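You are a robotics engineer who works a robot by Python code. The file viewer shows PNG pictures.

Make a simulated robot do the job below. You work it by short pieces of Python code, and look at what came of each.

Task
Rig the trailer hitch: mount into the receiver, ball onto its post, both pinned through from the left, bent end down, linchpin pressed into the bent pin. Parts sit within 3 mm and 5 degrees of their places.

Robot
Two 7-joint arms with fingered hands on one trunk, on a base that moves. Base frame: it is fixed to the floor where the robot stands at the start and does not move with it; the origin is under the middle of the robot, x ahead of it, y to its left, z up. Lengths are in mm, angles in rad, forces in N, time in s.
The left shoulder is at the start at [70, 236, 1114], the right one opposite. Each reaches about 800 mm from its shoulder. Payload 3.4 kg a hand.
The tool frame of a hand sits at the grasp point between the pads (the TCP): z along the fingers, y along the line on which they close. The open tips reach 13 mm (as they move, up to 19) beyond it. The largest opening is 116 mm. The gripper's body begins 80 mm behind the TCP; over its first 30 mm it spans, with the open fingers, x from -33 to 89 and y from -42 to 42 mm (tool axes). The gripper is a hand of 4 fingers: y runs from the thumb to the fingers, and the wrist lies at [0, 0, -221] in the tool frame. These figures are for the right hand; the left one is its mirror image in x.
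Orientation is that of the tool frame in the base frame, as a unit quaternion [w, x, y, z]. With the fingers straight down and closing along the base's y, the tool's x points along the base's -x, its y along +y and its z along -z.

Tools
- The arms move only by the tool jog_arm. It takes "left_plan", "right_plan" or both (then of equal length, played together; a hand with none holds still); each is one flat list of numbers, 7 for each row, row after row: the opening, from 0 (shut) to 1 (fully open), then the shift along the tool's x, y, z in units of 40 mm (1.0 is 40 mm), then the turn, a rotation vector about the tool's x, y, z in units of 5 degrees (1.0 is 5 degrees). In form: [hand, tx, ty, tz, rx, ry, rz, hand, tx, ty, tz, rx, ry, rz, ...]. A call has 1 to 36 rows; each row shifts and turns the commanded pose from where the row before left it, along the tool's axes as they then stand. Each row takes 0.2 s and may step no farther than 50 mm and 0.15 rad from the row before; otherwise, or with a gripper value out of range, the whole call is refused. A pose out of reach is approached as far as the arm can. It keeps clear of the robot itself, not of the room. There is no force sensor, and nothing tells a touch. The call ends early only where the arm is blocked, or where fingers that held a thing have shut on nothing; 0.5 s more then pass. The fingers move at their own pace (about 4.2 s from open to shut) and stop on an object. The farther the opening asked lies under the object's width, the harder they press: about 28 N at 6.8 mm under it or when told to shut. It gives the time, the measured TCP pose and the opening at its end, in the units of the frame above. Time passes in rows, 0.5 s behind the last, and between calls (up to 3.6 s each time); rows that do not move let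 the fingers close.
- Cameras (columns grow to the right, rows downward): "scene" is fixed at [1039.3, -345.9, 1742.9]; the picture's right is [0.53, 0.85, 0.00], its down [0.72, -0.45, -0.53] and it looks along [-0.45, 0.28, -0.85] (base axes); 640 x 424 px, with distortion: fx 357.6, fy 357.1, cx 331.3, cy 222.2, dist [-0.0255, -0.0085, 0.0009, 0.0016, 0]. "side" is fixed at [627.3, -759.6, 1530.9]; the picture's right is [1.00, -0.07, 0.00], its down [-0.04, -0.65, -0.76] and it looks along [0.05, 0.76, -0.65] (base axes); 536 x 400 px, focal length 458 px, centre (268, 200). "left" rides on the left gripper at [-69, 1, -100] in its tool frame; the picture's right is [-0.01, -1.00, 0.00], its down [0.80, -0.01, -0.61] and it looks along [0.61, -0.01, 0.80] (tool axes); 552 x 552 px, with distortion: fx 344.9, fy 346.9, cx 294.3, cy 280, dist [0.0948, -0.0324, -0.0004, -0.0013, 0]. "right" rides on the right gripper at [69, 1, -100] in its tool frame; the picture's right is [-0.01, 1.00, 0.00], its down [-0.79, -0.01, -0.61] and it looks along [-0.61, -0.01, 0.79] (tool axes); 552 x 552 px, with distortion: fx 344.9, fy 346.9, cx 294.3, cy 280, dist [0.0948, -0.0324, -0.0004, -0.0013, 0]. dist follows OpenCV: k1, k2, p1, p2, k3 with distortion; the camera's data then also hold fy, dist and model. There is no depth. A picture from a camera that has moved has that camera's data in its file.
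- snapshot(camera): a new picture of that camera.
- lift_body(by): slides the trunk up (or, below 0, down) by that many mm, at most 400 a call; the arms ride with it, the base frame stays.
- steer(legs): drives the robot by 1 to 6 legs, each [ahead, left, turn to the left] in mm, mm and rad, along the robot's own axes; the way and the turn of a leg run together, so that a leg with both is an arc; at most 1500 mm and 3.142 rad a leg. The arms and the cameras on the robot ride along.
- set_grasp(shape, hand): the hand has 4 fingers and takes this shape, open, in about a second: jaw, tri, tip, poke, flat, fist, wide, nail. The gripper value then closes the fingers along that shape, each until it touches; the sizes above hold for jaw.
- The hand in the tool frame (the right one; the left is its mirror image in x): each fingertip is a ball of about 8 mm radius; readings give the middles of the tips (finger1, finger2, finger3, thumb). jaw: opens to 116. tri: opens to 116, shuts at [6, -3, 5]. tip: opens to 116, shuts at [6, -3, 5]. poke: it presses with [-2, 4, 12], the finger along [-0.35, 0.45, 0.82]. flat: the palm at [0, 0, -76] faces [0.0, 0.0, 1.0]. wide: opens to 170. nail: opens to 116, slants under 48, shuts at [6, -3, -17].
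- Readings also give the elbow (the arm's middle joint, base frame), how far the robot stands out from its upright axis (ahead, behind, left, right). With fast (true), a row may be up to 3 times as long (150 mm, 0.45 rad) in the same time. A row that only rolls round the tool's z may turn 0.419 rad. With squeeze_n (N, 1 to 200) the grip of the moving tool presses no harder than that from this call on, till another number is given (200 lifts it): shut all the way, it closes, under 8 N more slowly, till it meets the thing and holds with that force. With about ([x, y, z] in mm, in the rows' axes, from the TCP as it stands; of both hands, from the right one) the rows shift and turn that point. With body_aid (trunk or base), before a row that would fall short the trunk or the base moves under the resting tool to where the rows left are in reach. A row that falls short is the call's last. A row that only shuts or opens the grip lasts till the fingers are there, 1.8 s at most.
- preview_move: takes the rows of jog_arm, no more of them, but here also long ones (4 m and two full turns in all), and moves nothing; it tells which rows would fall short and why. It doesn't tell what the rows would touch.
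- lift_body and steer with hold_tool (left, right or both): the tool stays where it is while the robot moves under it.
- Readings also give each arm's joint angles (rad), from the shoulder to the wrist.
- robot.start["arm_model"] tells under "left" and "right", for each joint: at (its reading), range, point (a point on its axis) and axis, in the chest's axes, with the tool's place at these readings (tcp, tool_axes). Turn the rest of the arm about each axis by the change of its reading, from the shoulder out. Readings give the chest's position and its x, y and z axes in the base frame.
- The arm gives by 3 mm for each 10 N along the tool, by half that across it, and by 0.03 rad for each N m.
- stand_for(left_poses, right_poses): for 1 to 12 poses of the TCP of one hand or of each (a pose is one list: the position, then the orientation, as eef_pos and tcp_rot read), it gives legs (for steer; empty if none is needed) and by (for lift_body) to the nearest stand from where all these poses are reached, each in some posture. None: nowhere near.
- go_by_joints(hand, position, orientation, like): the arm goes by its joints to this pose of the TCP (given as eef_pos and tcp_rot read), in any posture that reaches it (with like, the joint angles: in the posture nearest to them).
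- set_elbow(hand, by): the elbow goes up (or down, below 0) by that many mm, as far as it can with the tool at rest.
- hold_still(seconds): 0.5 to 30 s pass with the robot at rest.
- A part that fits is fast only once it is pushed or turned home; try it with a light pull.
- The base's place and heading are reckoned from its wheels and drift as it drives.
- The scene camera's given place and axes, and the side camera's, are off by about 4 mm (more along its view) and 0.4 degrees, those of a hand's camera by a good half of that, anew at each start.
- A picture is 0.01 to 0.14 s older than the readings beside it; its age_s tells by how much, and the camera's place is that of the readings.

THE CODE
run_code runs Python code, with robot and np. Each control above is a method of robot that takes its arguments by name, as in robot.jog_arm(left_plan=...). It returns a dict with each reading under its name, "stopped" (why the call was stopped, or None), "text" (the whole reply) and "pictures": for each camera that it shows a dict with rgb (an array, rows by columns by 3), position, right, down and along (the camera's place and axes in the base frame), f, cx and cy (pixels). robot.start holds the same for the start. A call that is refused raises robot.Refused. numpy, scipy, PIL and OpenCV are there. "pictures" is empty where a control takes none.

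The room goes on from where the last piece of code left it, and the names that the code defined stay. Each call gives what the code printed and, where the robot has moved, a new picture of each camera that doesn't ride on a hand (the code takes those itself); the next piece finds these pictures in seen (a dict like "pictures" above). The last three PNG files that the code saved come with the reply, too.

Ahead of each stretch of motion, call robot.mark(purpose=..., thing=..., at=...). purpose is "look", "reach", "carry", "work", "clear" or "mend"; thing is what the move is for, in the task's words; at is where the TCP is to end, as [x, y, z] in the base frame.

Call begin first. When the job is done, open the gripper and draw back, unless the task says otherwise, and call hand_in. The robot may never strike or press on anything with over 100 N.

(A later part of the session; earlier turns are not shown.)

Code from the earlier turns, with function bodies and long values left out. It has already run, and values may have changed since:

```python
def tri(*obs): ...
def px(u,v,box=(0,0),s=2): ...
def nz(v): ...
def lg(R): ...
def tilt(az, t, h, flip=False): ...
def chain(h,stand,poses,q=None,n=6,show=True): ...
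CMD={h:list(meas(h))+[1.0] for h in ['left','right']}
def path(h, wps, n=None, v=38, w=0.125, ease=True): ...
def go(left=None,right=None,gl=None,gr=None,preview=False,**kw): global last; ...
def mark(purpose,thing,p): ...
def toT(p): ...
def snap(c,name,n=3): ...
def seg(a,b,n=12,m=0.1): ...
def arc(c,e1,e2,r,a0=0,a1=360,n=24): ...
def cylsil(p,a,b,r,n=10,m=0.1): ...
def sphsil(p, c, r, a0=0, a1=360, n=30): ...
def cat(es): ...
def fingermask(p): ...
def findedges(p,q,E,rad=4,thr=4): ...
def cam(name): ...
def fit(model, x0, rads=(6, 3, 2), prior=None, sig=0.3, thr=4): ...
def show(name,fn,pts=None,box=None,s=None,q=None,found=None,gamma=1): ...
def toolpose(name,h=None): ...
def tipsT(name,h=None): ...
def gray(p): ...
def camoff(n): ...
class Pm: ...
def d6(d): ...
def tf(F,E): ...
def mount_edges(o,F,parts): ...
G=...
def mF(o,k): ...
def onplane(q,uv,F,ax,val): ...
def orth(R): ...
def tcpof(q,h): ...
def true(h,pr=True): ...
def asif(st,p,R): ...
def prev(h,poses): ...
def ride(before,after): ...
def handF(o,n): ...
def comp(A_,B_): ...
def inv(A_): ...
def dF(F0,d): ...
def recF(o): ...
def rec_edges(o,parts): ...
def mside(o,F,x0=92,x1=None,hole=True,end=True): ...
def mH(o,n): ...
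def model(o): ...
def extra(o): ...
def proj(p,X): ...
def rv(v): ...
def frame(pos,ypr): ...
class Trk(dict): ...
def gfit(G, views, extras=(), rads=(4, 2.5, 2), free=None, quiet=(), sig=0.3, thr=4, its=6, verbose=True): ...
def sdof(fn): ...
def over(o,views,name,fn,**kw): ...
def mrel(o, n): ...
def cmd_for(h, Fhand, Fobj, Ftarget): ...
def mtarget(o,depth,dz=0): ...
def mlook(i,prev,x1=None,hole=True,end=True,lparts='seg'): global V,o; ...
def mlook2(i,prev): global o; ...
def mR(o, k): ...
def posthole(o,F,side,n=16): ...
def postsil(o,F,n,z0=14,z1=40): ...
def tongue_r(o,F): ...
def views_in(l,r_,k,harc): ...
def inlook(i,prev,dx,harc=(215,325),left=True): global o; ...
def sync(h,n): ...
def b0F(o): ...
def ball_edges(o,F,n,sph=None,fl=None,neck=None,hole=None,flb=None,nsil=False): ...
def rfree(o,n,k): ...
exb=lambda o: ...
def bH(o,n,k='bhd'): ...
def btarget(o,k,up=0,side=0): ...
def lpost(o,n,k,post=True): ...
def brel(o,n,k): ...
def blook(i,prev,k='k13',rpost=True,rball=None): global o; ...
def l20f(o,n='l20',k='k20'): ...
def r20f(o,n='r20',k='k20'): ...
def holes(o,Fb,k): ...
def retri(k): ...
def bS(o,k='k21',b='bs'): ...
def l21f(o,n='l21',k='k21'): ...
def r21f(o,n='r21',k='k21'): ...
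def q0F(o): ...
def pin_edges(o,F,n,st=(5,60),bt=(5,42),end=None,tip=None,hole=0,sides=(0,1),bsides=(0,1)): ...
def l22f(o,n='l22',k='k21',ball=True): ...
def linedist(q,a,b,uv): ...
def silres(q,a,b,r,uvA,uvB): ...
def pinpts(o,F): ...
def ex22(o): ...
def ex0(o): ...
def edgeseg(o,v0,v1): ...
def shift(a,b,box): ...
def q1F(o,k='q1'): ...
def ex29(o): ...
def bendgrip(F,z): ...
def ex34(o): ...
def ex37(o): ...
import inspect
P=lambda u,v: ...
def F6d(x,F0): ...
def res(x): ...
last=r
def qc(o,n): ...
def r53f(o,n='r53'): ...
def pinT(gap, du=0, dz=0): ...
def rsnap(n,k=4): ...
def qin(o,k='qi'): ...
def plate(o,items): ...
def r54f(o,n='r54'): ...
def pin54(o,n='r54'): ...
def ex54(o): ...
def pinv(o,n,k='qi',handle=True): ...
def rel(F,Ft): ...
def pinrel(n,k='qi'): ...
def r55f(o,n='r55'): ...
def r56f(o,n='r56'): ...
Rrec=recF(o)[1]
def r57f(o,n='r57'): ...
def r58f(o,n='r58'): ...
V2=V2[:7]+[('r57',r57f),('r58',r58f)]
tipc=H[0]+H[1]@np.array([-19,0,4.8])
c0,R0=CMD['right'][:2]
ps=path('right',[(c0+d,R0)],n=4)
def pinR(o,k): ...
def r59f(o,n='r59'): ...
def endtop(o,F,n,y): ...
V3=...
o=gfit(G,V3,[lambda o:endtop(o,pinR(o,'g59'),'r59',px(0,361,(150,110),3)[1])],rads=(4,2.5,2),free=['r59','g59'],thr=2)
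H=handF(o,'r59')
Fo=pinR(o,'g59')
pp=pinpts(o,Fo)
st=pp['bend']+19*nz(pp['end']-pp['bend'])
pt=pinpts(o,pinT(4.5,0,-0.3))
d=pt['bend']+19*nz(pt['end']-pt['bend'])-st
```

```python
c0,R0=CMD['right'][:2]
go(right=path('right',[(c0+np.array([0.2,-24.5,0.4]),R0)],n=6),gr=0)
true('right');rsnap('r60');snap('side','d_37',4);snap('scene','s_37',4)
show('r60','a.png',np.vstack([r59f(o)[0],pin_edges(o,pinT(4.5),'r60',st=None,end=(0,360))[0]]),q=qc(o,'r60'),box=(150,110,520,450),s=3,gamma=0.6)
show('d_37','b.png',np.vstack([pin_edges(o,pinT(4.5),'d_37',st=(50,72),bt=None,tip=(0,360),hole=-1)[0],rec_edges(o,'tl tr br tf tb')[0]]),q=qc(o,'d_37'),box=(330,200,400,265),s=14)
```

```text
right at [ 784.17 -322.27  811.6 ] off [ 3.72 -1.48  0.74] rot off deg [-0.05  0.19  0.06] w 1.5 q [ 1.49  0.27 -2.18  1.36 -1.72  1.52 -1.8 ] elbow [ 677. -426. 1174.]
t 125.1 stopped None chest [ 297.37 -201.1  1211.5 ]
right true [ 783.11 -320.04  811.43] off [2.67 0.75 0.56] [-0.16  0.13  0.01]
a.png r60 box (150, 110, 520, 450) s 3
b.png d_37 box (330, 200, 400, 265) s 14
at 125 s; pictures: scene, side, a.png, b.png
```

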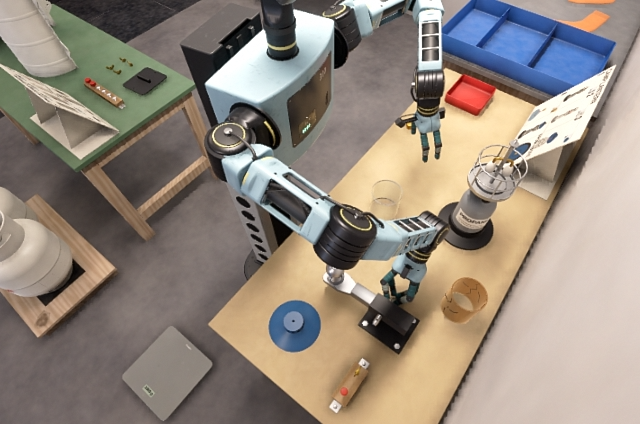

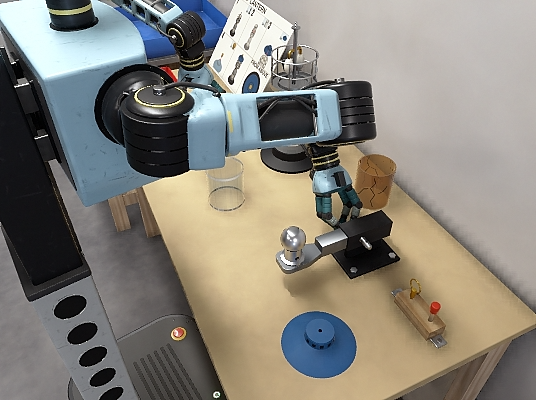

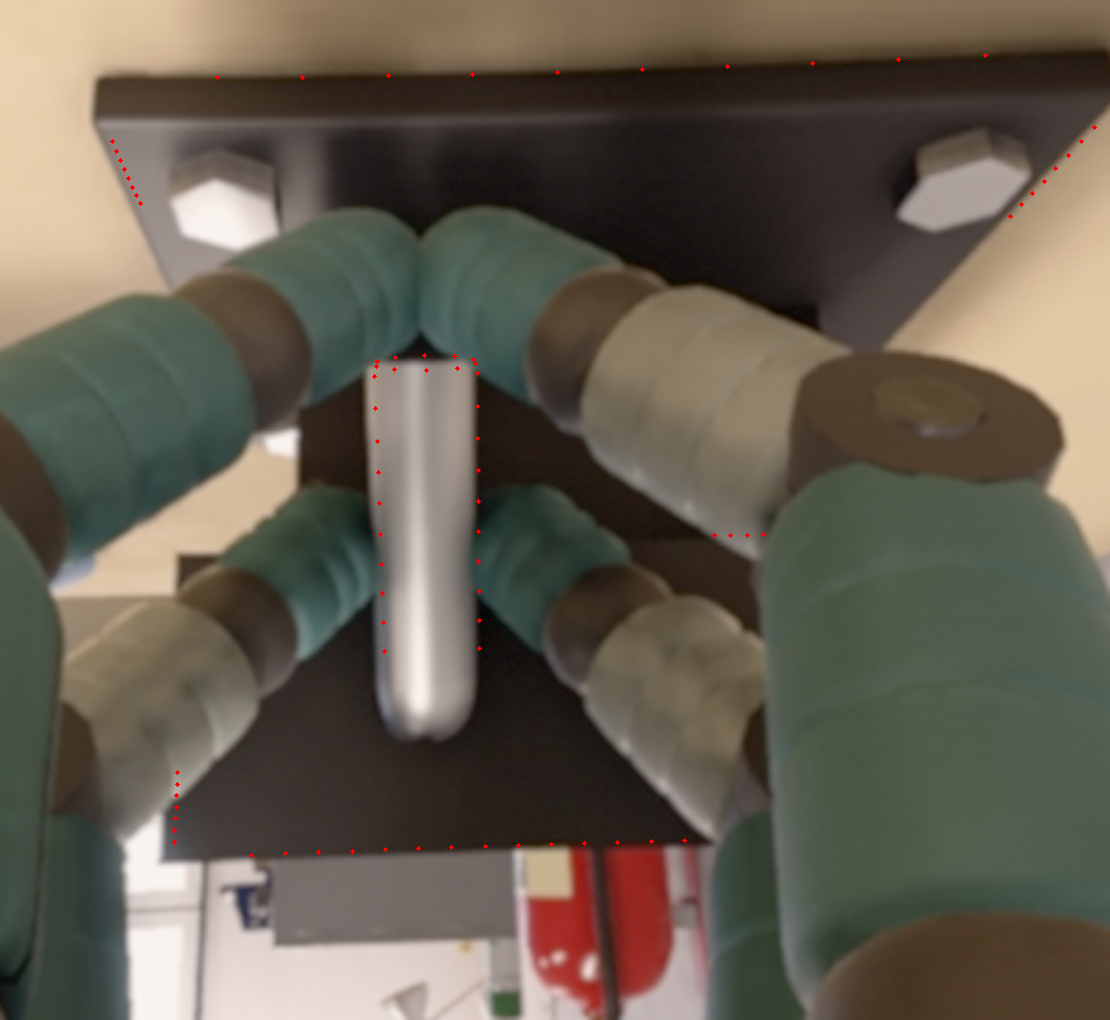

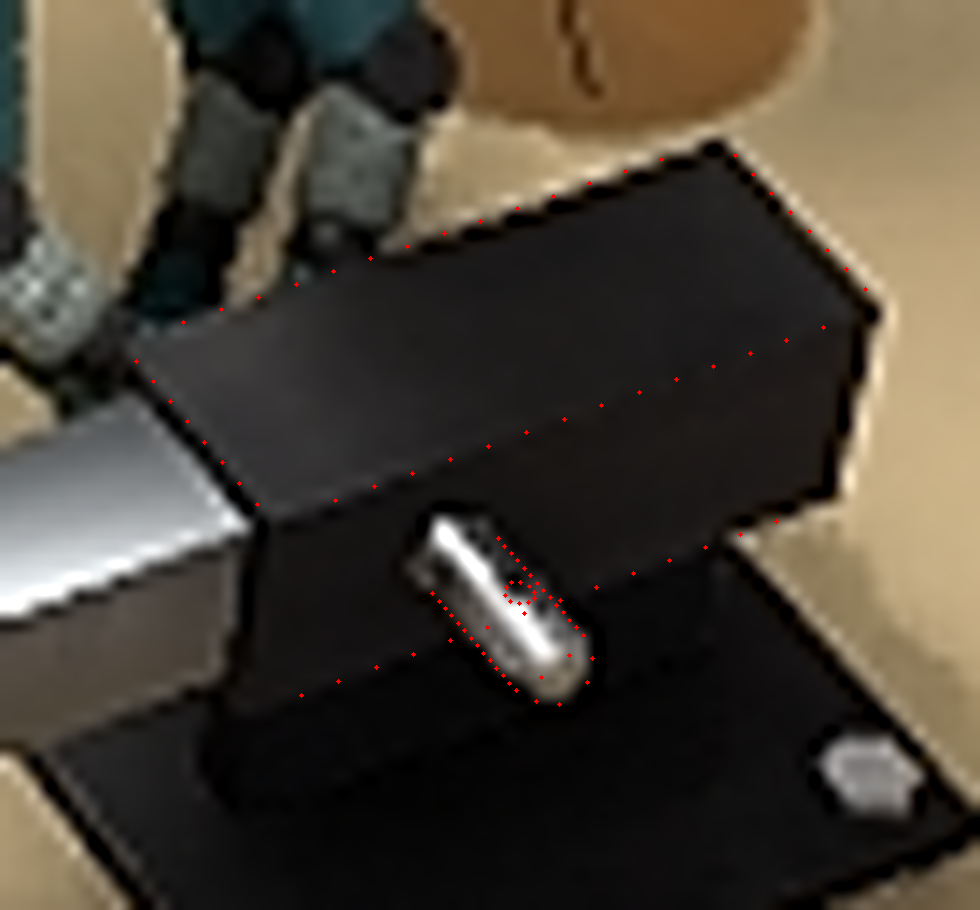

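```python
G.add('g60',[5,0,-0.3,0,0,0],[1.5,0.3,0.3,0.7,5,0.7])
def r60f(o,n='r60'):
    h=o['ro']/2
    return cat([tf(recF(o),cat([seg([3,h,h],[70,h,h],14),seg([1,h,-h],[5,h,-h],3),seg([60,h,-h],[75,h,-h],5),seg([0,h,15.5],[0,h,20],5)])),plate(o,[('L0',-3,120),('K1',-10,50),('F1',15,52)])])
V3=V3[:2]+[('r60',r60f),('r60',lambda o:cat([pin_edges(o,pinR(o,'g60'),'r60',st=None,bt=(1,10)),pin_edges(o,pinR(o,'g60'),'r60',st=None,bt=(29,40))]),0.5)]
o=gfit(G,V3,[lambda o:endtop(o,pinR(o,'g59'),'r59',px(0,361,(150,110),3)[1]),lambda o:endtop(o,pinR(o,'g60'),'r60',px(0,361,(150,110),3)[1])],rads=(4,2.5,2),free=['r60','g60'],thr=2);print(o['r60'])
print(handF(o,'r60')[0]-handF(o,'r59')[0],shift('r59','r60',(275,222,306,245)))
show('d_37','a.png',box=(350,230,385,258),s=28,gamma=0.8)
show('s_37','b.png',box=(360,302,400,334),s=28,gamma=0.8)
for n,b in (('d_37',(350,230)),('s_37',(360,302))):
    for g in (3,5,7): print(n,g,((proj(qc(o,n),np.array([pinpts(o,pinT(g,0,-0.3))[k] for k in ('hout','tip')]))+.5-b)*28).round())
```

```text
r59 50/51 0.09; r59 40/40 0.06; r60 53/53 0.08; r60 39/40 0.06
g60 [ 7.56  0.14 -0.25  0.51  0.05 -0.37]±[0.46 0.23 0.27 0.4  0.37 0.46]
[ 1.22 -0.32  1.38 -0.    0.02 -0.02]
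[  0.89 -23.6    0.49] (array([ 0. , -0.2]), 0.987)
a.png d_37 box (350, 230, 385, 258) s 28
b.png s_37 box (360, 302, 400, 334) s 28
d_37 3 [[491. 362.]
 [580. 536.]]
d_37 5 [[476. 345.]
 [564. 518.]]
d_37 7 [[460. 327.]
 [549. 500.]]
s_37 3 [[456. 522.]
 [369. 657.]]
s_37 5 [[468. 504.]
 [381. 639.]]
s_37 7 [[480. 487.]
 [394. 621.]]
at 125 s; pictures: a.png, b.png
```

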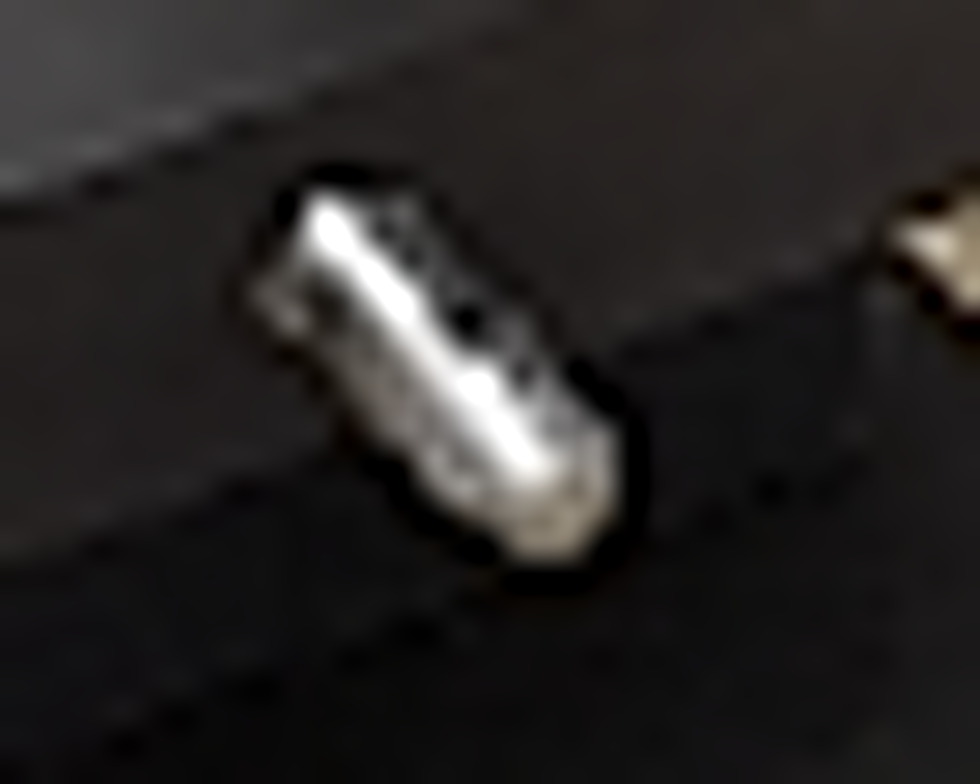

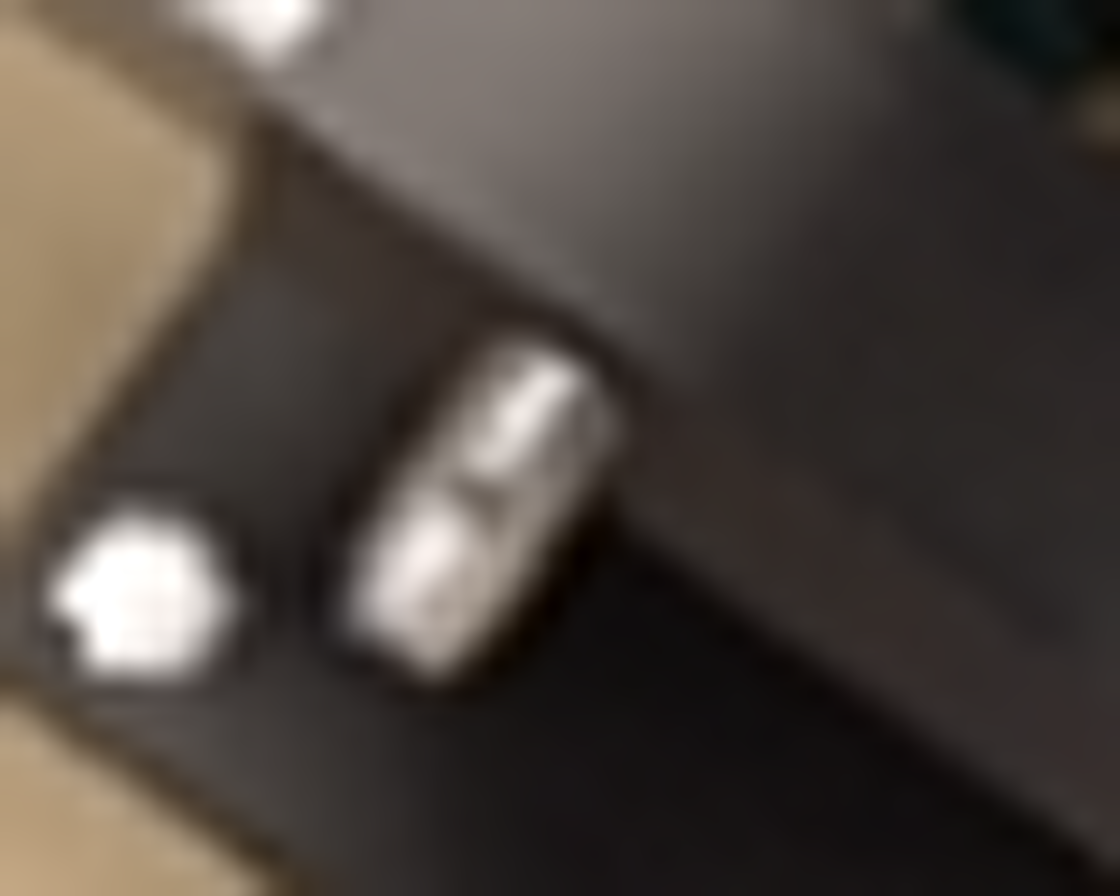

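```python
c0,R0=CMD['right'][:2]
go(right=path('right',[(c0+np.array([0,-2.5,-0.2]),R0)],n=2),gr=0)
true('right');rsnap('r61');snap('side','d_38',4);snap('scene','s_38',4);print(last['right_fingertips'])
G.add('g61',[5,0,-0.3,0,0,0],[1.5,0.3,0.3,0.7,5,0.7])
V3=V3[:4]+[('r61',r60f),('r61',lambda o:cat([pin_edges(o,pinR(o,'g61'),'r61',st=None,bt=(1,10)),pin_edges(o,pinR(o,'g61'),'r61',st=None,bt=(29,40))]),0.5)]
sh=shift('r60','r61',(275,222,306,245));print(sh)
o=gfit(G,V3[4:],[lambda o:endtop(o,pinR(o,'g61'),'r61',px(0,361,(150,110),3)[1]-0.2+sh[0][1])],rads=(4,2.5,2),free=['r61','g61'],thr=2);print(o['r61'])
print(handF(o,'r61')[0]-handF(o,'r60')[0],shift('d_37','d_38',(362,242,376,254)),shift('s_37','s_38',(371,320,382,329)))
show('d_38','a.png',box=(350,230,385,258),s=28,gamma=0.8)
show('s_38','b.png',box=(360,302,400,334),s=28,gamma=0.8)
show('r61','c.png',r60f(o)[0],q=qc(o,'r61'),box=(150,110,520,450),s=3,gamma=0.6)
```

```text
right at [ 784.42 -326.96  812.1 ] off [ 3.97 -3.67  1.44] rot off deg [0.06 0.09 0.06] w 1.4 q [ 1.49  0.28 -2.18  1.38 -1.72  1.51 -1.8 ] elbow [ 676. -427. 1174.]
t 126.3 stopped None chest [ 297.45 -201.46 1211.5 ]
right true [ 782.68 -324.26  811.02] off [ 2.23 -0.97  0.36] [-0.11  0.24 -0.  ]
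[[19.0, 6.7, 3.4], [-19.3, 11.0, 5.3], [-19.4, -11.1, 5.6], [17.7, -6.6, 4.2]]
(array([0.2, 1.8]), 0.991)
r61 52/53 0.08; r61 40/40 0.15
g61 [ 5.8   0.03 -0.11  1.35 -0.19 -0.08]±[0.46 0.22 0.27 0.4  0.38 0.48]
[ 1.29 -0.85  1.   -0.01  0.05  0.08]
[-0.3  -3.7  -0.78] (array([0.2, 1. ]), 0.985) (array([-0.6,  0.8]), 0.988)
a.png d_38 box (350, 230, 385, 258) s 28
b.png s_38 box (360, 302, 400, 334) s 28
c.png r61 box (150, 110, 520, 450) s 3
at 126 s; pictures: scene, side, a.png, b.png, c.png
```

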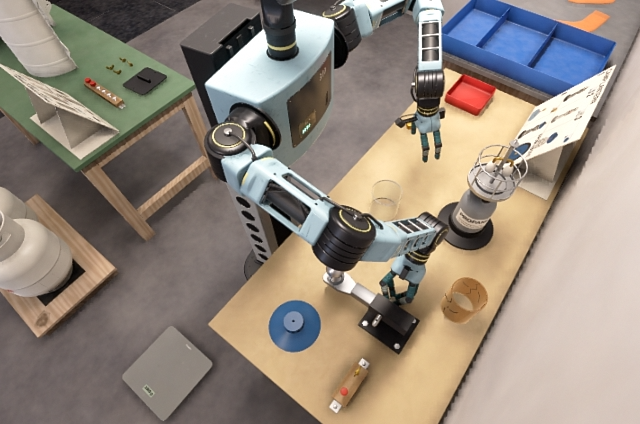

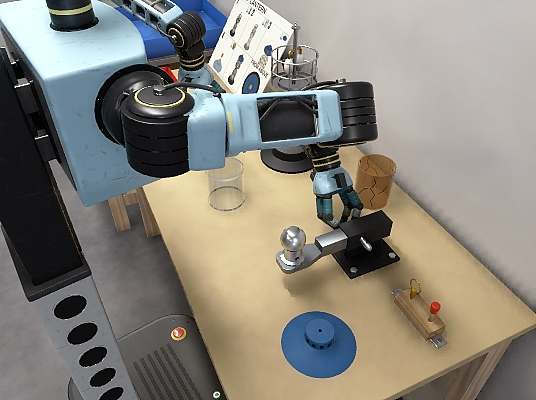

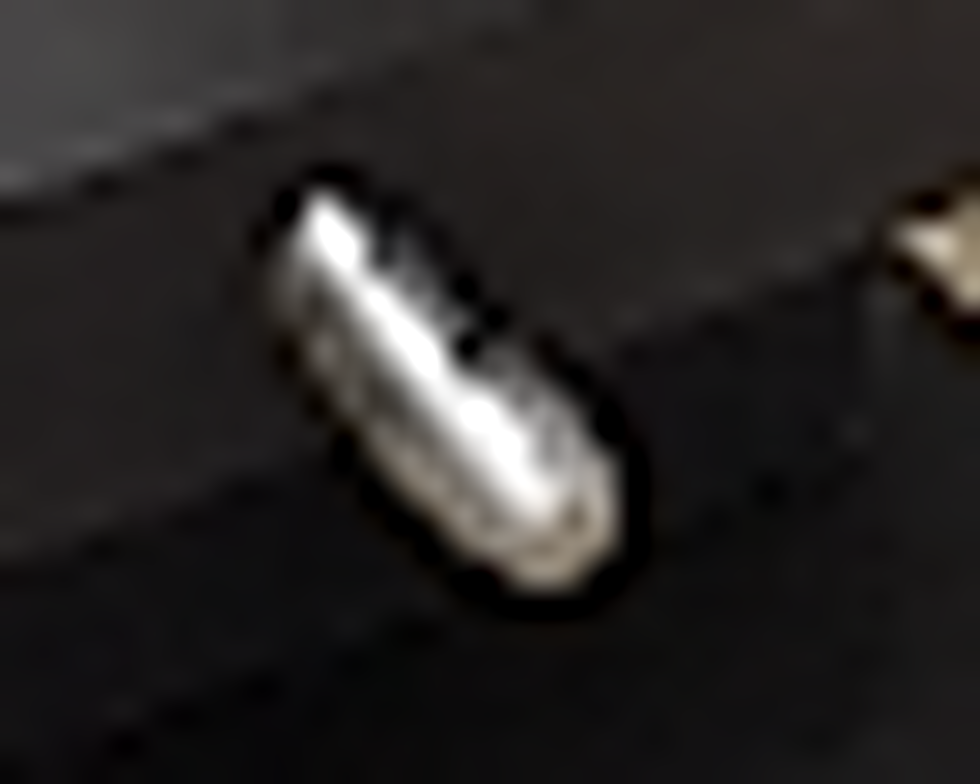

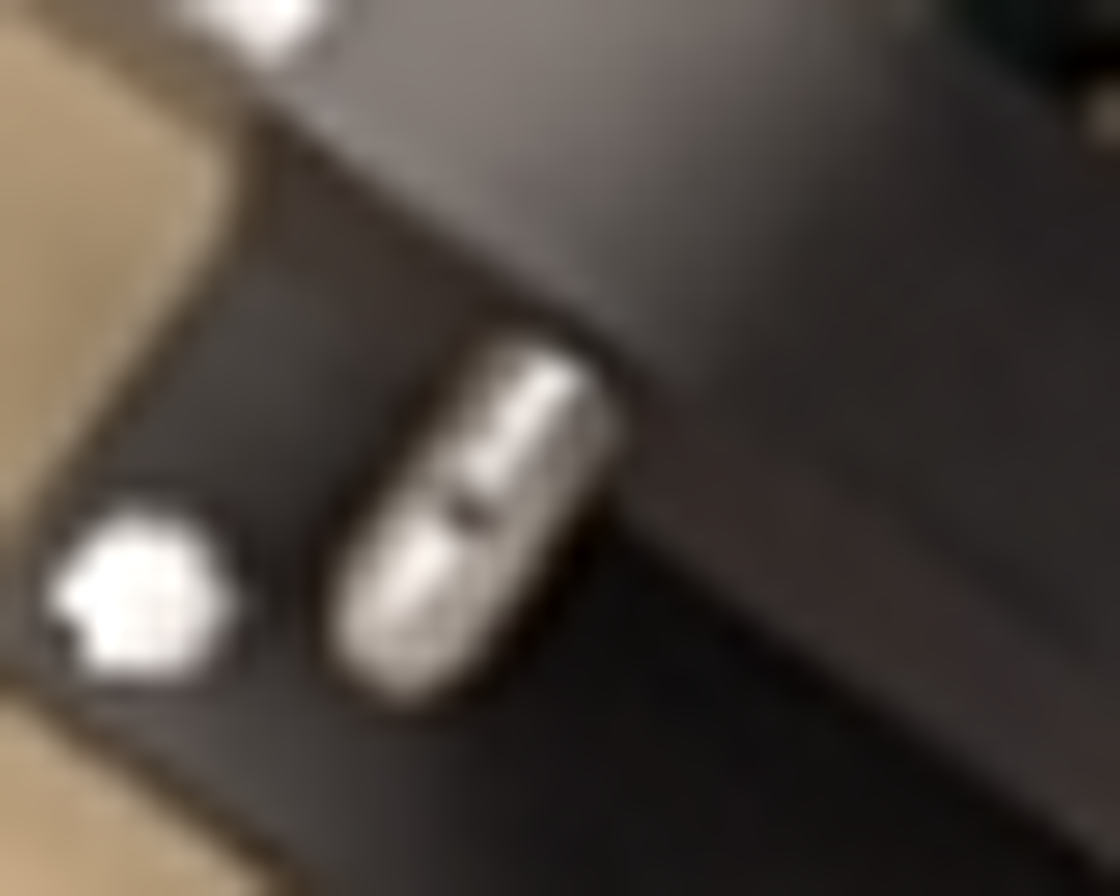

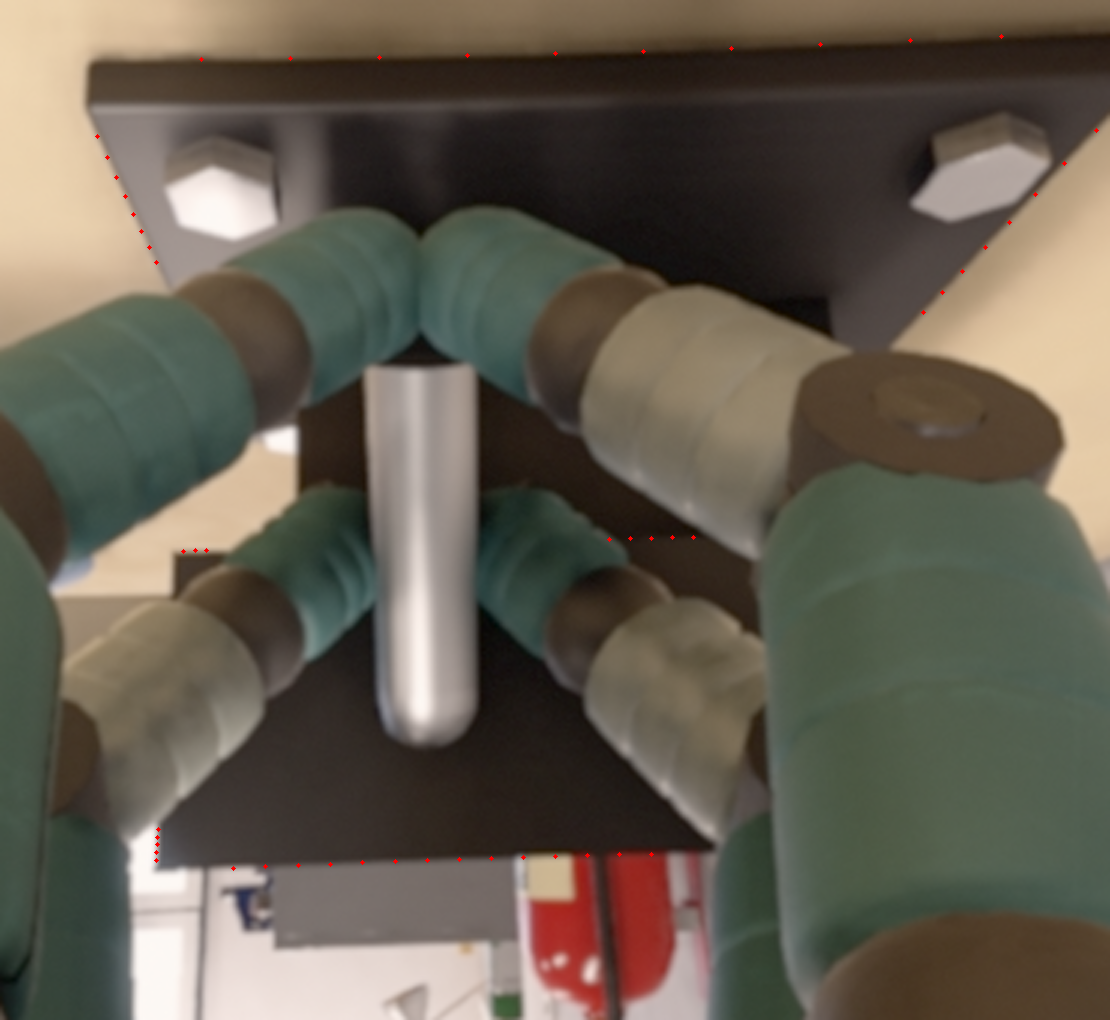

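```python
q0=np.array(last['right_joint angles']);ST=(293.5,-201,1211.5,10.1)
head=np.array([815.8,-593,821.])
for az,al in [(10,58),(25,58),(40,58),(55,58),(25,52)]:
    Rk=tilt(az,al,'right',True);pk=head-Rk@np.array([-19,0,4.5]);print(az,al,pk)
    Rm=rv(lg(Rk@CMD['right'][1].T)*.5)@CMD['right'][1]
    chain('right',ST,[('up',[783,-290,900],CMD['right'][1]),('mid',[775,-460,950],Rm),('pre',pk-70*Rk[:,2],Rk),('grasp',pk,Rk),('lift',pk+[0,0,60],Rk)],q=q0)
snap('side','d_39',4);snap('scene','s_39',4)
show('d_39','a.png',box=(385,270,455,352),s=12);show('s_39','b.png',box=(322,352,378,416),s=16)
```

```text
10 58 [ 821.96 -591.91  839.5 ]
right up         err 0.0 (way 0.0) margin 0.38 j6 [ 1.69  0.23 -2.15  1.45 -1.55  1.63 -1.8 ] elbow [ 679. -413. 1229.] wrist [ 775. -164. 1082.]
right mid        err 0.0 (way 0.0) margin 0.23 j4 [ 1.91  1.49 -2.13  2.28 -2.05  1.22 -1.42] elbow [ 500. -680. 1213.] wrist [ 692. -451. 1155.]
right pre        err 0.0 (way 0.0) margin 0.06 j3 [ 1.91  2.22 -2.5   2.04 -2.49  0.12 -1.15] elbow [ 313. -671. 1139.] wrist [ 578. -635.  994.]
right grasp      err 190.5 (way 190.5) margin 0.00 j3 [ 2.27  2.16 -2.57  1.87 -2.55  0.16 -1.13] elbow [ 357. -670. 1104.] wrist [ 651. -656. 1023.]
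right lift       err 0.0 (way 165.6) margin 0.03 j3 [ 2.05  2.04 -2.54  1.98 -2.57  0.21 -0.94] elbow [ 365. -684. 1141.] wrist [ 637. -625. 1017.]
25 58 [ 821.47 -590.36  839.5 ]
right up         err 0.0 (way 0.0) margin 0.38 j6 [ 1.69  0.23 -2.15  1.45 -1.55  1.63 -1.8 ] elbow [ 679. -413. 1229.] wrist [ 775. -164. 1082.]
right mid        err 0.0 (way 0.0) margin 0.28 j4 [ 1.92  1.52 -2.12  2.23 -1.93  1.18 -1.64] elbow [ 492. -683. 1211.] wrist [ 702. -468. 1159.]
right pre        err 0.0 (way 0.0) margin 0.09 j3 [ 2.14  2.3  -2.48  1.83 -1.1   0.5  -2.75] elbow [ 315. -657. 1101.] wrist [ 597. -695.  994.]
right grasp      err 70.6 (way 108.7) margin 0.00 j3 [ 2.65  2.52 -2.57  1.67 -1.58  0.71 -2.59] elbow [ 357. -605. 1013.] wrist [ 647. -690.  977.]
right lift       err 9.3 (way 55.1) margin 0.00 j3 [ 2.38  2.25 -2.57  1.82 -1.43  0.54 -2.4 ] elbow [ 353. -658. 1080.] wrist [ 652. -672. 1020.]
40 58 [ 820.59 -588.98  839.5 ]
right up         err 0.0 (way 0.0) margin 0.38 j6 [ 1.69  0.23 -2.15  1.45 -1.55  1.63 -1.8 ] elbow [ 679. -413. 1229.] wrist [ 775. -164. 1082.]
right mid        err 0.0 (way 0.0) margin 0.34 j4 [ 1.93  1.53 -2.11  2.17 -1.8   1.16 -1.87] elbow [ 491. -683. 1211.] wrist [ 715. -482. 1162.]
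right pre        err 0.0 (way 0.0) margin 0.09 j7 [ 2.56  2.41 -2.46  1.55 -1.27  1.07 -2.91] elbow [ 354. -629. 1039.] wrist [ 631. -748.  994.]
right grasp      err 31.9 (way 31.9) margin 0.00 j3 [ 2.85  2.53 -2.57  1.45 -1.51  1.08 -2.89] elbow [ 397. -596.  999.] wrist [ 673. -720.  965.]
right lift       err 8.9 (way 27.1) margin 0.00 j3 [ 2.68  2.35 -2.57  1.61 -1.36  0.99 -2.74] elbow [ 382. -634. 1038.] wrist [ 676. -712. 1020.]
55 58 [ 819.39 -587.88  839.5 ]
right up         err 0.0 (way 0.0) margin 0.38 j6 [ 1.69  0.23 -2.15  1.45 -1.55  1.63 -1.8 ] elbow [ 679. -413. 1229.] wrist [ 775. -164. 1082.]
right mid        err 0.0 (way 0.0) margin 0.41 j4 [ 1.94  1.51 -2.1   2.1  -1.67  1.16 -2.08] elbow [ 495. -681. 1213.] wrist [ 730. -493. 1164.]
right pre        err 35.9 (way 65.8) margin 0.00 j7 [ 2.94  2.38 -2.51  1.21 -1.4   1.48 -3.  ] elbow [ 425. -622. 1025.] wrist [ 678. -790.  994.]
right grasp      err 97.5 (way 97.5) margin 0.00 j1 [ 2.97  2.48 -2.57  1.19 -1.51  1.39 -3.  ] elbow [ 425. -602. 1005.] wrist [ 679. -762.  950.]
right lift       err 30.6 (way 79.3) margin 0.00 j3 [ 2.97  2.38 -2.57  1.37 -1.41  1.38 -2.96] elbow [ 432. -620. 1024.] wrist [ 707. -751. 1026.]
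25 52 [ 823.19 -589.56  838.74]
right up         err 0.0 (way 0.0) margin 0.38 j6 [ 1.69  0.23 -2.15  1.45 -1.55  1.63 -1.8 ] elbow [ 679. -413. 1229.] wrist [ 775. -164. 1082.]
right mid        err 0.0 (way 0.0) margin 0.31 j4 [ 1.93  1.47 -2.12  2.21 -1.9   1.23 -1.63] elbow [ 505. -678. 1216.] wrist [ 711. -460. 1162.]
right pre        err 0.0 (way 0.0) margin 0.22 j3 [ 1.84  2.07 -2.35  1.87 -1.01  0.35 -2.63] elbow [ 346. -686. 1162.] wrist [ 615. -687. 1018.]
right grasp      err 121.4 (way 121.4) margin 0.00 j3 [ 2.06  1.82 -2.57  1.72 -0.55  0.17 -2.97] elbow [ 419. -693. 1166.] wrist [ 684. -669. 1019.]
right lift       err 0.0 (way 76.8) margin 0.43 j3 [ 1.57  1.82 -2.14  1.84 -0.85  0.2  -2.57] elbow [ 408. -696. 1196.] wrist [ 665. -663. 1035.]
a.png d_39 box (385, 270, 455, 352) s 12
b.png s_39 box (322, 352, 378, 416) s 16
at 126 s; pictures: a.png, b.png
```

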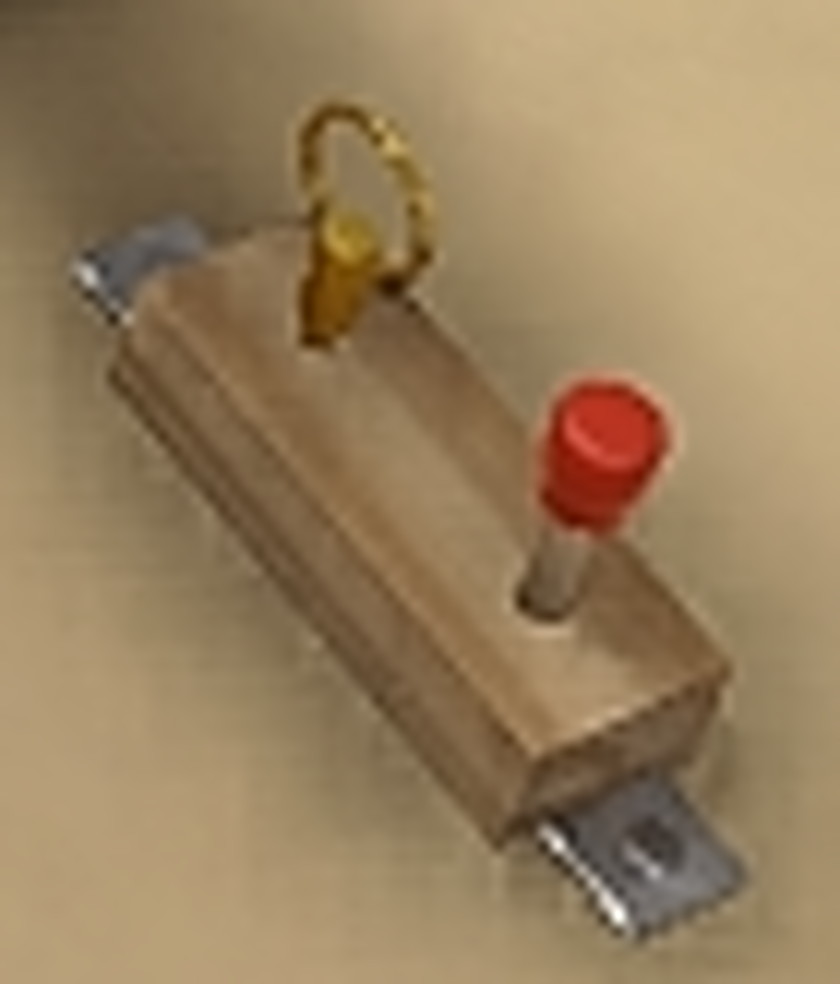

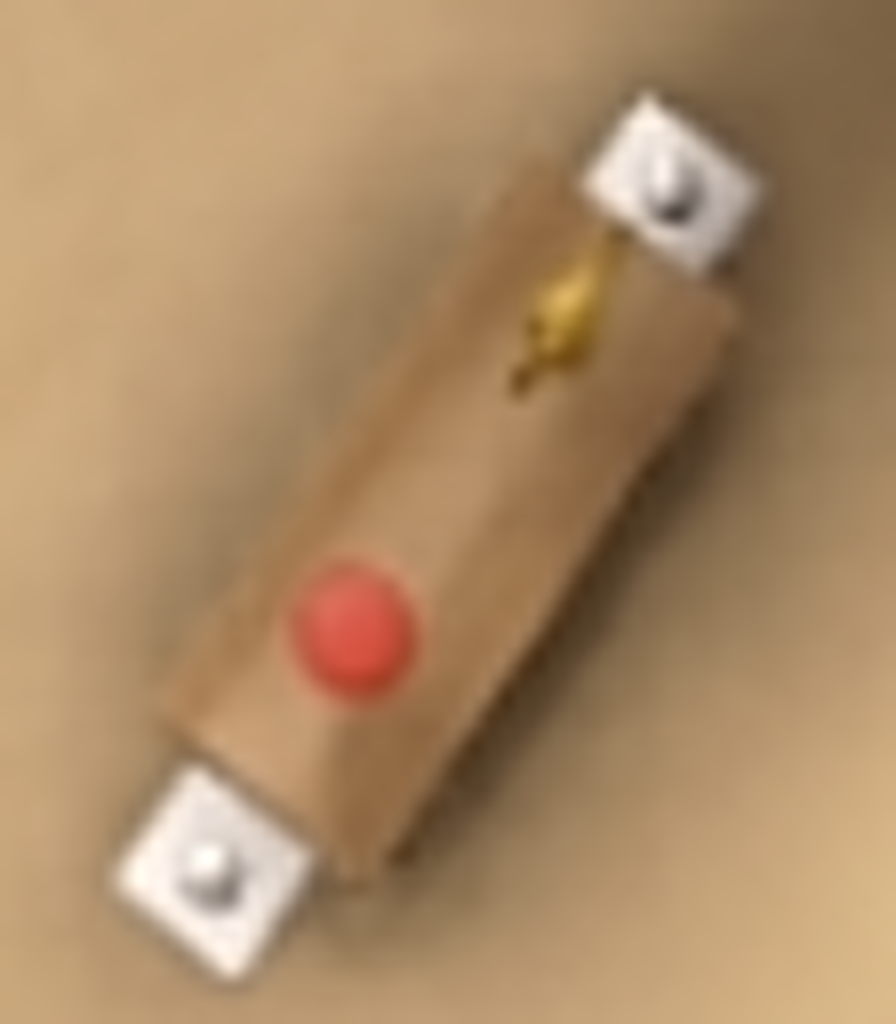

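```python
from scipy.interpolate import PchipInterpolator
def toO(p):  # model frame -> present odometry frame
    Rz=rv([0,0,np.radians(o['od2'][2])]);c0=np.array([700,-300,0.]);return Rz.T@(np.array(p,float)-c0-[o['od2'][0],o['od2'][1],0])+c0
sync('right','r61');c0,R0=CMD['right'][:2]
head=np.array([813,-591,821.]);Rk=tilt(270.5,60,'right',True);pk=head-Rk@np.array([-19,0,4.5]);pre=pk-90*Rk[:,2]+[0,0,12];print(pk,pre)
def rollpath(R0,R1,sign,fs):
    Rh=R1@rv([0,0,-sign*np.pi]);w=lg(Rh@R0.T);return [rv(w*f)@R0@rv([0,0,sign*np.pi*f]) for f in fs]
N=24;wt=np.ones(N);wt[0]=wt[-1]=0.5;fs=np.cumsum(wt)/wt.sum()
pp_=PchipInterpolator([0,0.2,0.5,0.8,1],np.array([c0+[0,22,42],[784,-305,905],[797,-385,935],[809,-475,915],pre]))(fs)
ps=[(c0,R0),(c0+[0,6,7],R0),(c0+[0,15,23],R0),(c0+[0,22,42],R0)]+list(zip(pp_,rollpath(R0,Rk,1,fs)))
g=[0.18]*4+[0.27]*N
chain('right',ST,[(str(i),toO(ps[i][0]),ps[i][1]) for i in (3,9,15,21,27)]+[('grasp',toO(pk),Rk)],q=q0)
r=go(right=ps,gr=g,preview=True)
if 'every row' in r['text']:
    mark('clear','bent pin',ps[3][0]);go(right=ps[:4],gr=g[:4]);rsnap('r62')
    mark('reach','ball pin',pk);go(right=ps[4:],gr=g[4:])
    true('right');rsnap('r63');snap('side','d_40',4);snap('scene','s_40',4)
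    print(shift('d_38','d_40',(362,242,376,254)))
    show('r62','a.png',pin_edges(o,pinT(4.3),'r62',st=None,end=(0,360))[0],q=qc(o,'r62'),box=(150,110,520,450),s=3,gamma=0.6);show('r63','b.png',s=2)
```

```text
[ 813.05 -596.6   839.7 ] [ 812.37 -518.66  896.7 ]
right 3          err 0.0 (way 0.0) margin 0.41 j6 [ 1.55  0.25 -2.13  1.39 -1.67  1.6  -1.8 ] elbow [ 679. -418. 1191.] wrist [ 777. -176. 1034.]
right 9          err 0.0 (way 0.0) margin 0.32 j6 [ 1.72  0.2  -2.21  1.42 -1.52  1.68 -1.08] elbow [ 678. -405. 1235.] wrist [ 782. -165. 1078.]
right 15         err 0.0 (way 0.0) margin 0.26 j6 [ 1.78  0.36 -2.27  1.53 -1.6   1.75 -0.32] elbow [ 676. -450. 1250.] wrist [ 795. -224. 1085.]
right 21         err 0.0 (way 0.0) margin 0.22 j6 [ 1.7   0.52 -2.29  1.54 -1.8   1.79  0.43] elbow [ 670. -493. 1227.] wrist [ 808. -287. 1048.]
right 27         err 0.0 (way 0.0) margin 0.20 j6 [ 1.6   0.59 -2.29  1.47 -1.96  1.81  1.13] elbow [ 664. -512. 1200.] wrist [ 814. -329. 1007.]
right grasp      err 0.0 (way 0.0) margin 0.32 j6 [ 1.39  0.74 -2.19  1.35 -2.19  1.69  1.04] elbow [ 642. -550. 1157.] wrist [ 814. -407.  950.]
28 rows: every row is in reach
right fingertips at the last pose, as now bent (base frame): [[945.0, -214.0, 912.0], [935.0, -198.0, 879.0], [955.0, -190.0, 879.0], [958.0, -208.0, 911.0]]
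right at [ 784.31 -305.85  854.5 ] off [ 3.01 -4.79  2.53] rot off deg [ 0.16 -0.03  0.18] w 19.4 q [ 1.56  0.27 -2.13  1.42 -1.67  1.59 -1.79] elbow [ 679. -423. 1196.]
t 128.3 stopped None chest [ 297.39 -201.33 1211.5 ]
right at [ 815.94 -521.64  897.5 ] off [ 3.57 -2.98  0.8 ] rot off deg [ 0.17 -0.28  0.13] w 29.7 q [ 1.61  0.61 -2.3   1.5  -1.97  1.81  1.14] elbow [ 665. -517. 1203.]
t 133.7 stopped None chest [ 296.98 -200.42 1212.6 ]
right true [ 816.82 -520.72  898.86] off [ 4.45 -2.06  2.15] [ 0.23 -0.32  0.08]
(array([-0.2, -0.2]), 0.984)
a.png r62 box (150, 110, 520, 450) s 3
b.png r63 box (0, 0, 552, 552) s 2
at 134 s; pictures: scene, side, a.png, b.png
```

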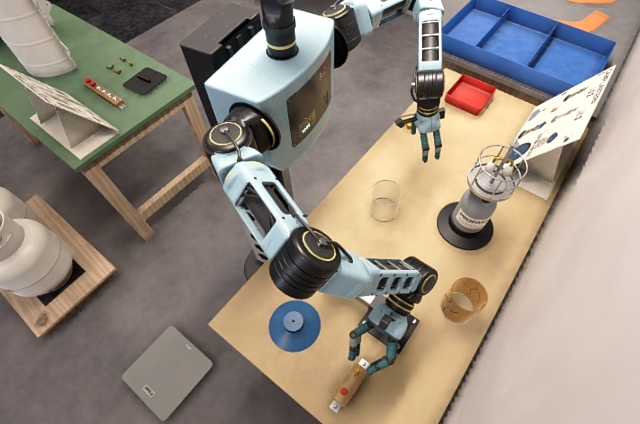

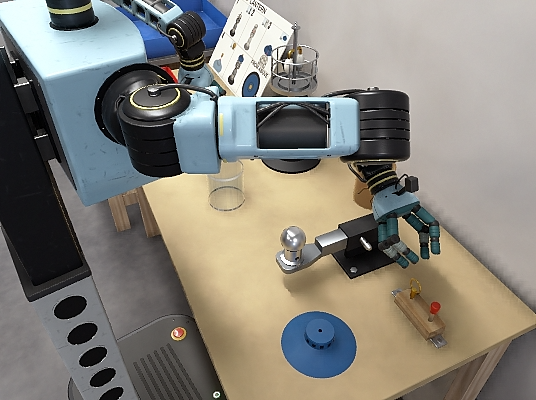

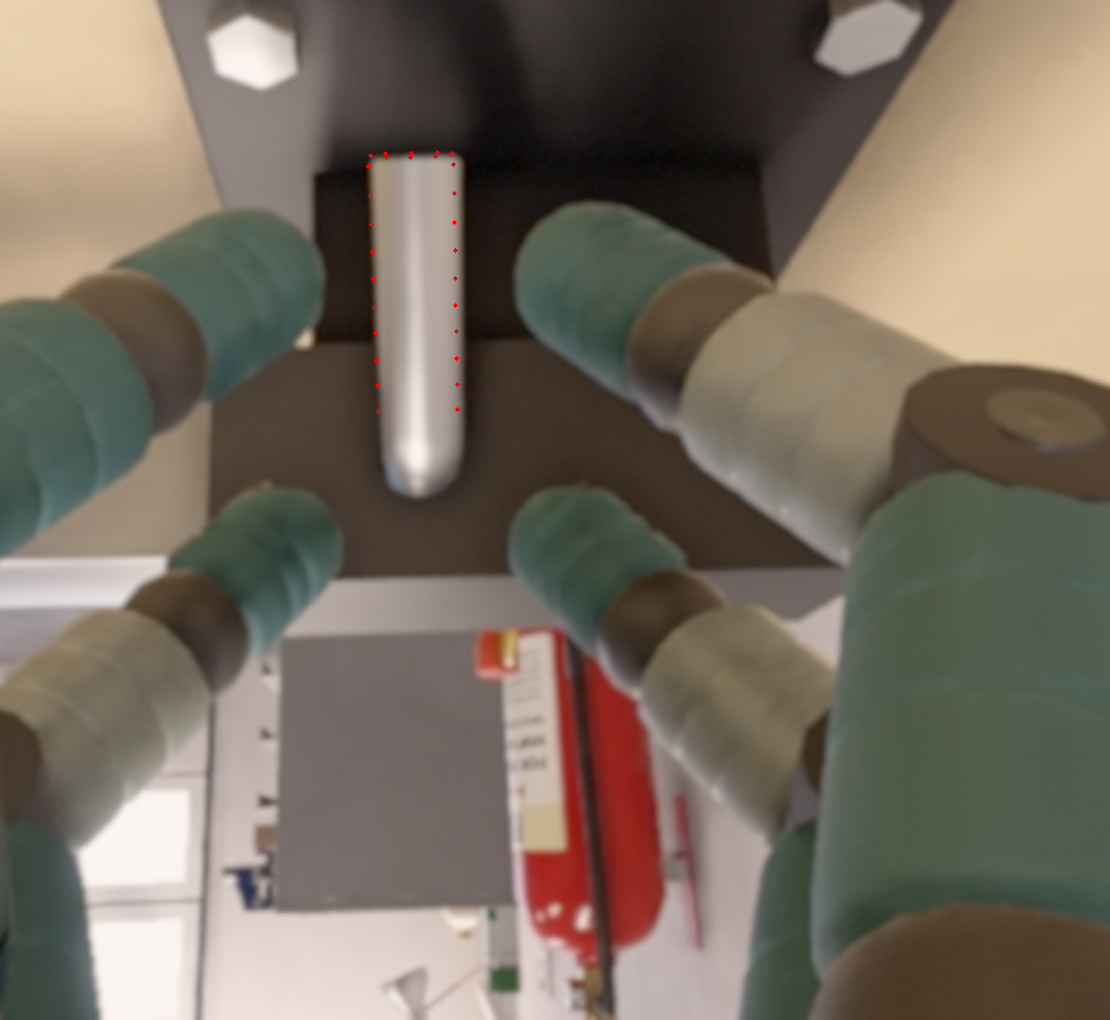

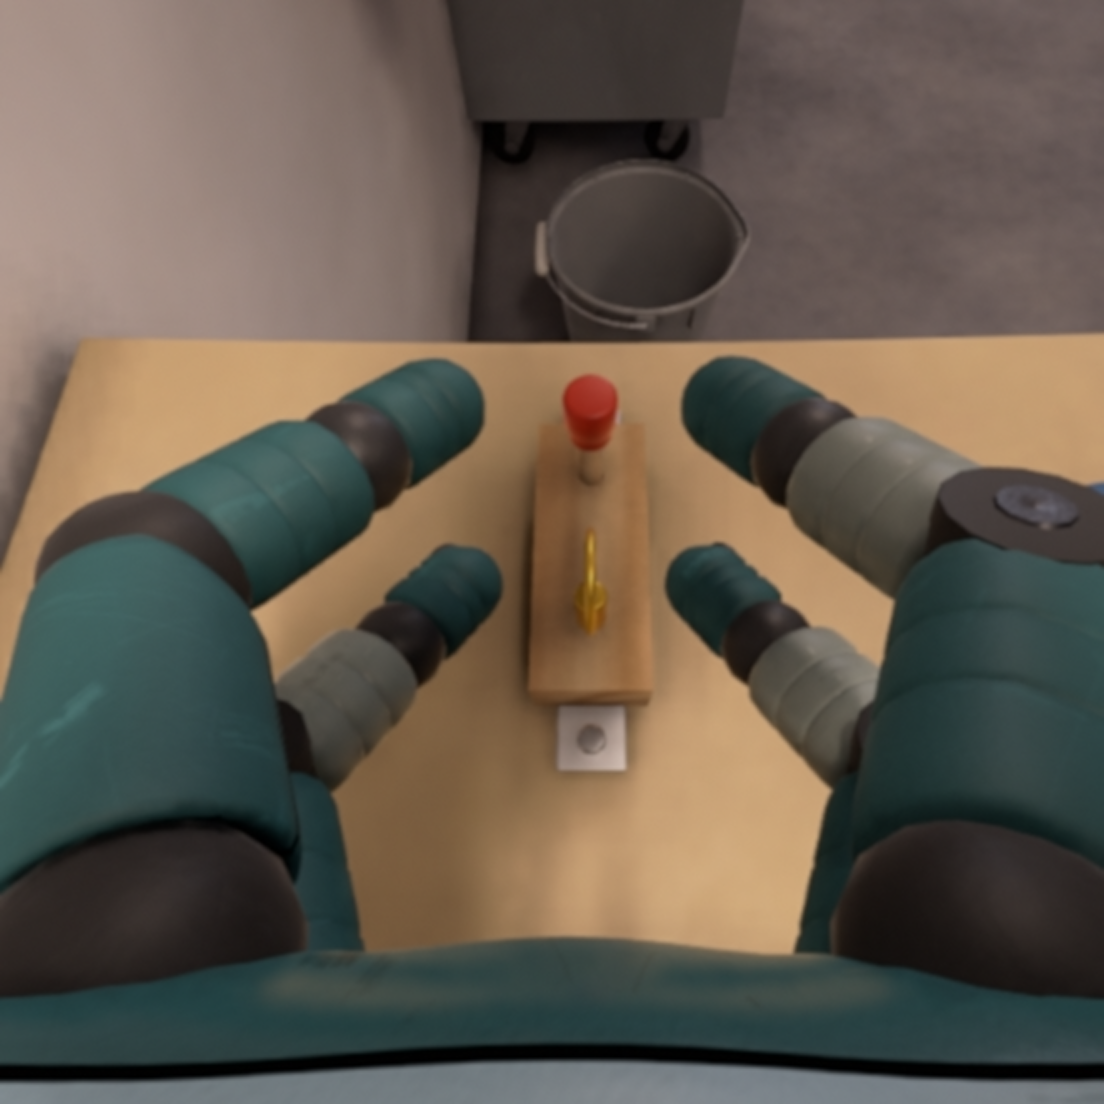

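```python
show('r63','a.png',box=(255,178,335,258),s=12)
show('r63','b.png',box=(255,258,335,392),s=8)
show('r62','c.png',box=(295,310,340,345),s=20)
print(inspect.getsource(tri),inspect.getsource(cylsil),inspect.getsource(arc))
```

```text
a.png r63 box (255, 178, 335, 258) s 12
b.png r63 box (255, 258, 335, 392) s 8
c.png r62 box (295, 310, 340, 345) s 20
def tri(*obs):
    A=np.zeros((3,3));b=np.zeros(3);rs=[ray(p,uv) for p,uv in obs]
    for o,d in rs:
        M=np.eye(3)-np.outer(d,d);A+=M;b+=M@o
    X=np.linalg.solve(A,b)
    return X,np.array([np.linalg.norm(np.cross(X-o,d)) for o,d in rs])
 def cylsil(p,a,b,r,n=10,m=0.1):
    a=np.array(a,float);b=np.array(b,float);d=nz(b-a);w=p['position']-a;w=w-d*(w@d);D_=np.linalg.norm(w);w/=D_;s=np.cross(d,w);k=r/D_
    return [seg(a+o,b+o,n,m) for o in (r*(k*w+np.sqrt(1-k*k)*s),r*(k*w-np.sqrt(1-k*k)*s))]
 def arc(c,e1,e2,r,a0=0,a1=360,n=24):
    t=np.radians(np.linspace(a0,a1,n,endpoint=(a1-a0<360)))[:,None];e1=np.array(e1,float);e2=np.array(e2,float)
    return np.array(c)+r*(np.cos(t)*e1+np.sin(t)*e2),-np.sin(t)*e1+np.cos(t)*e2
at 134 s; pictures: a.png, b.png, c.png
```

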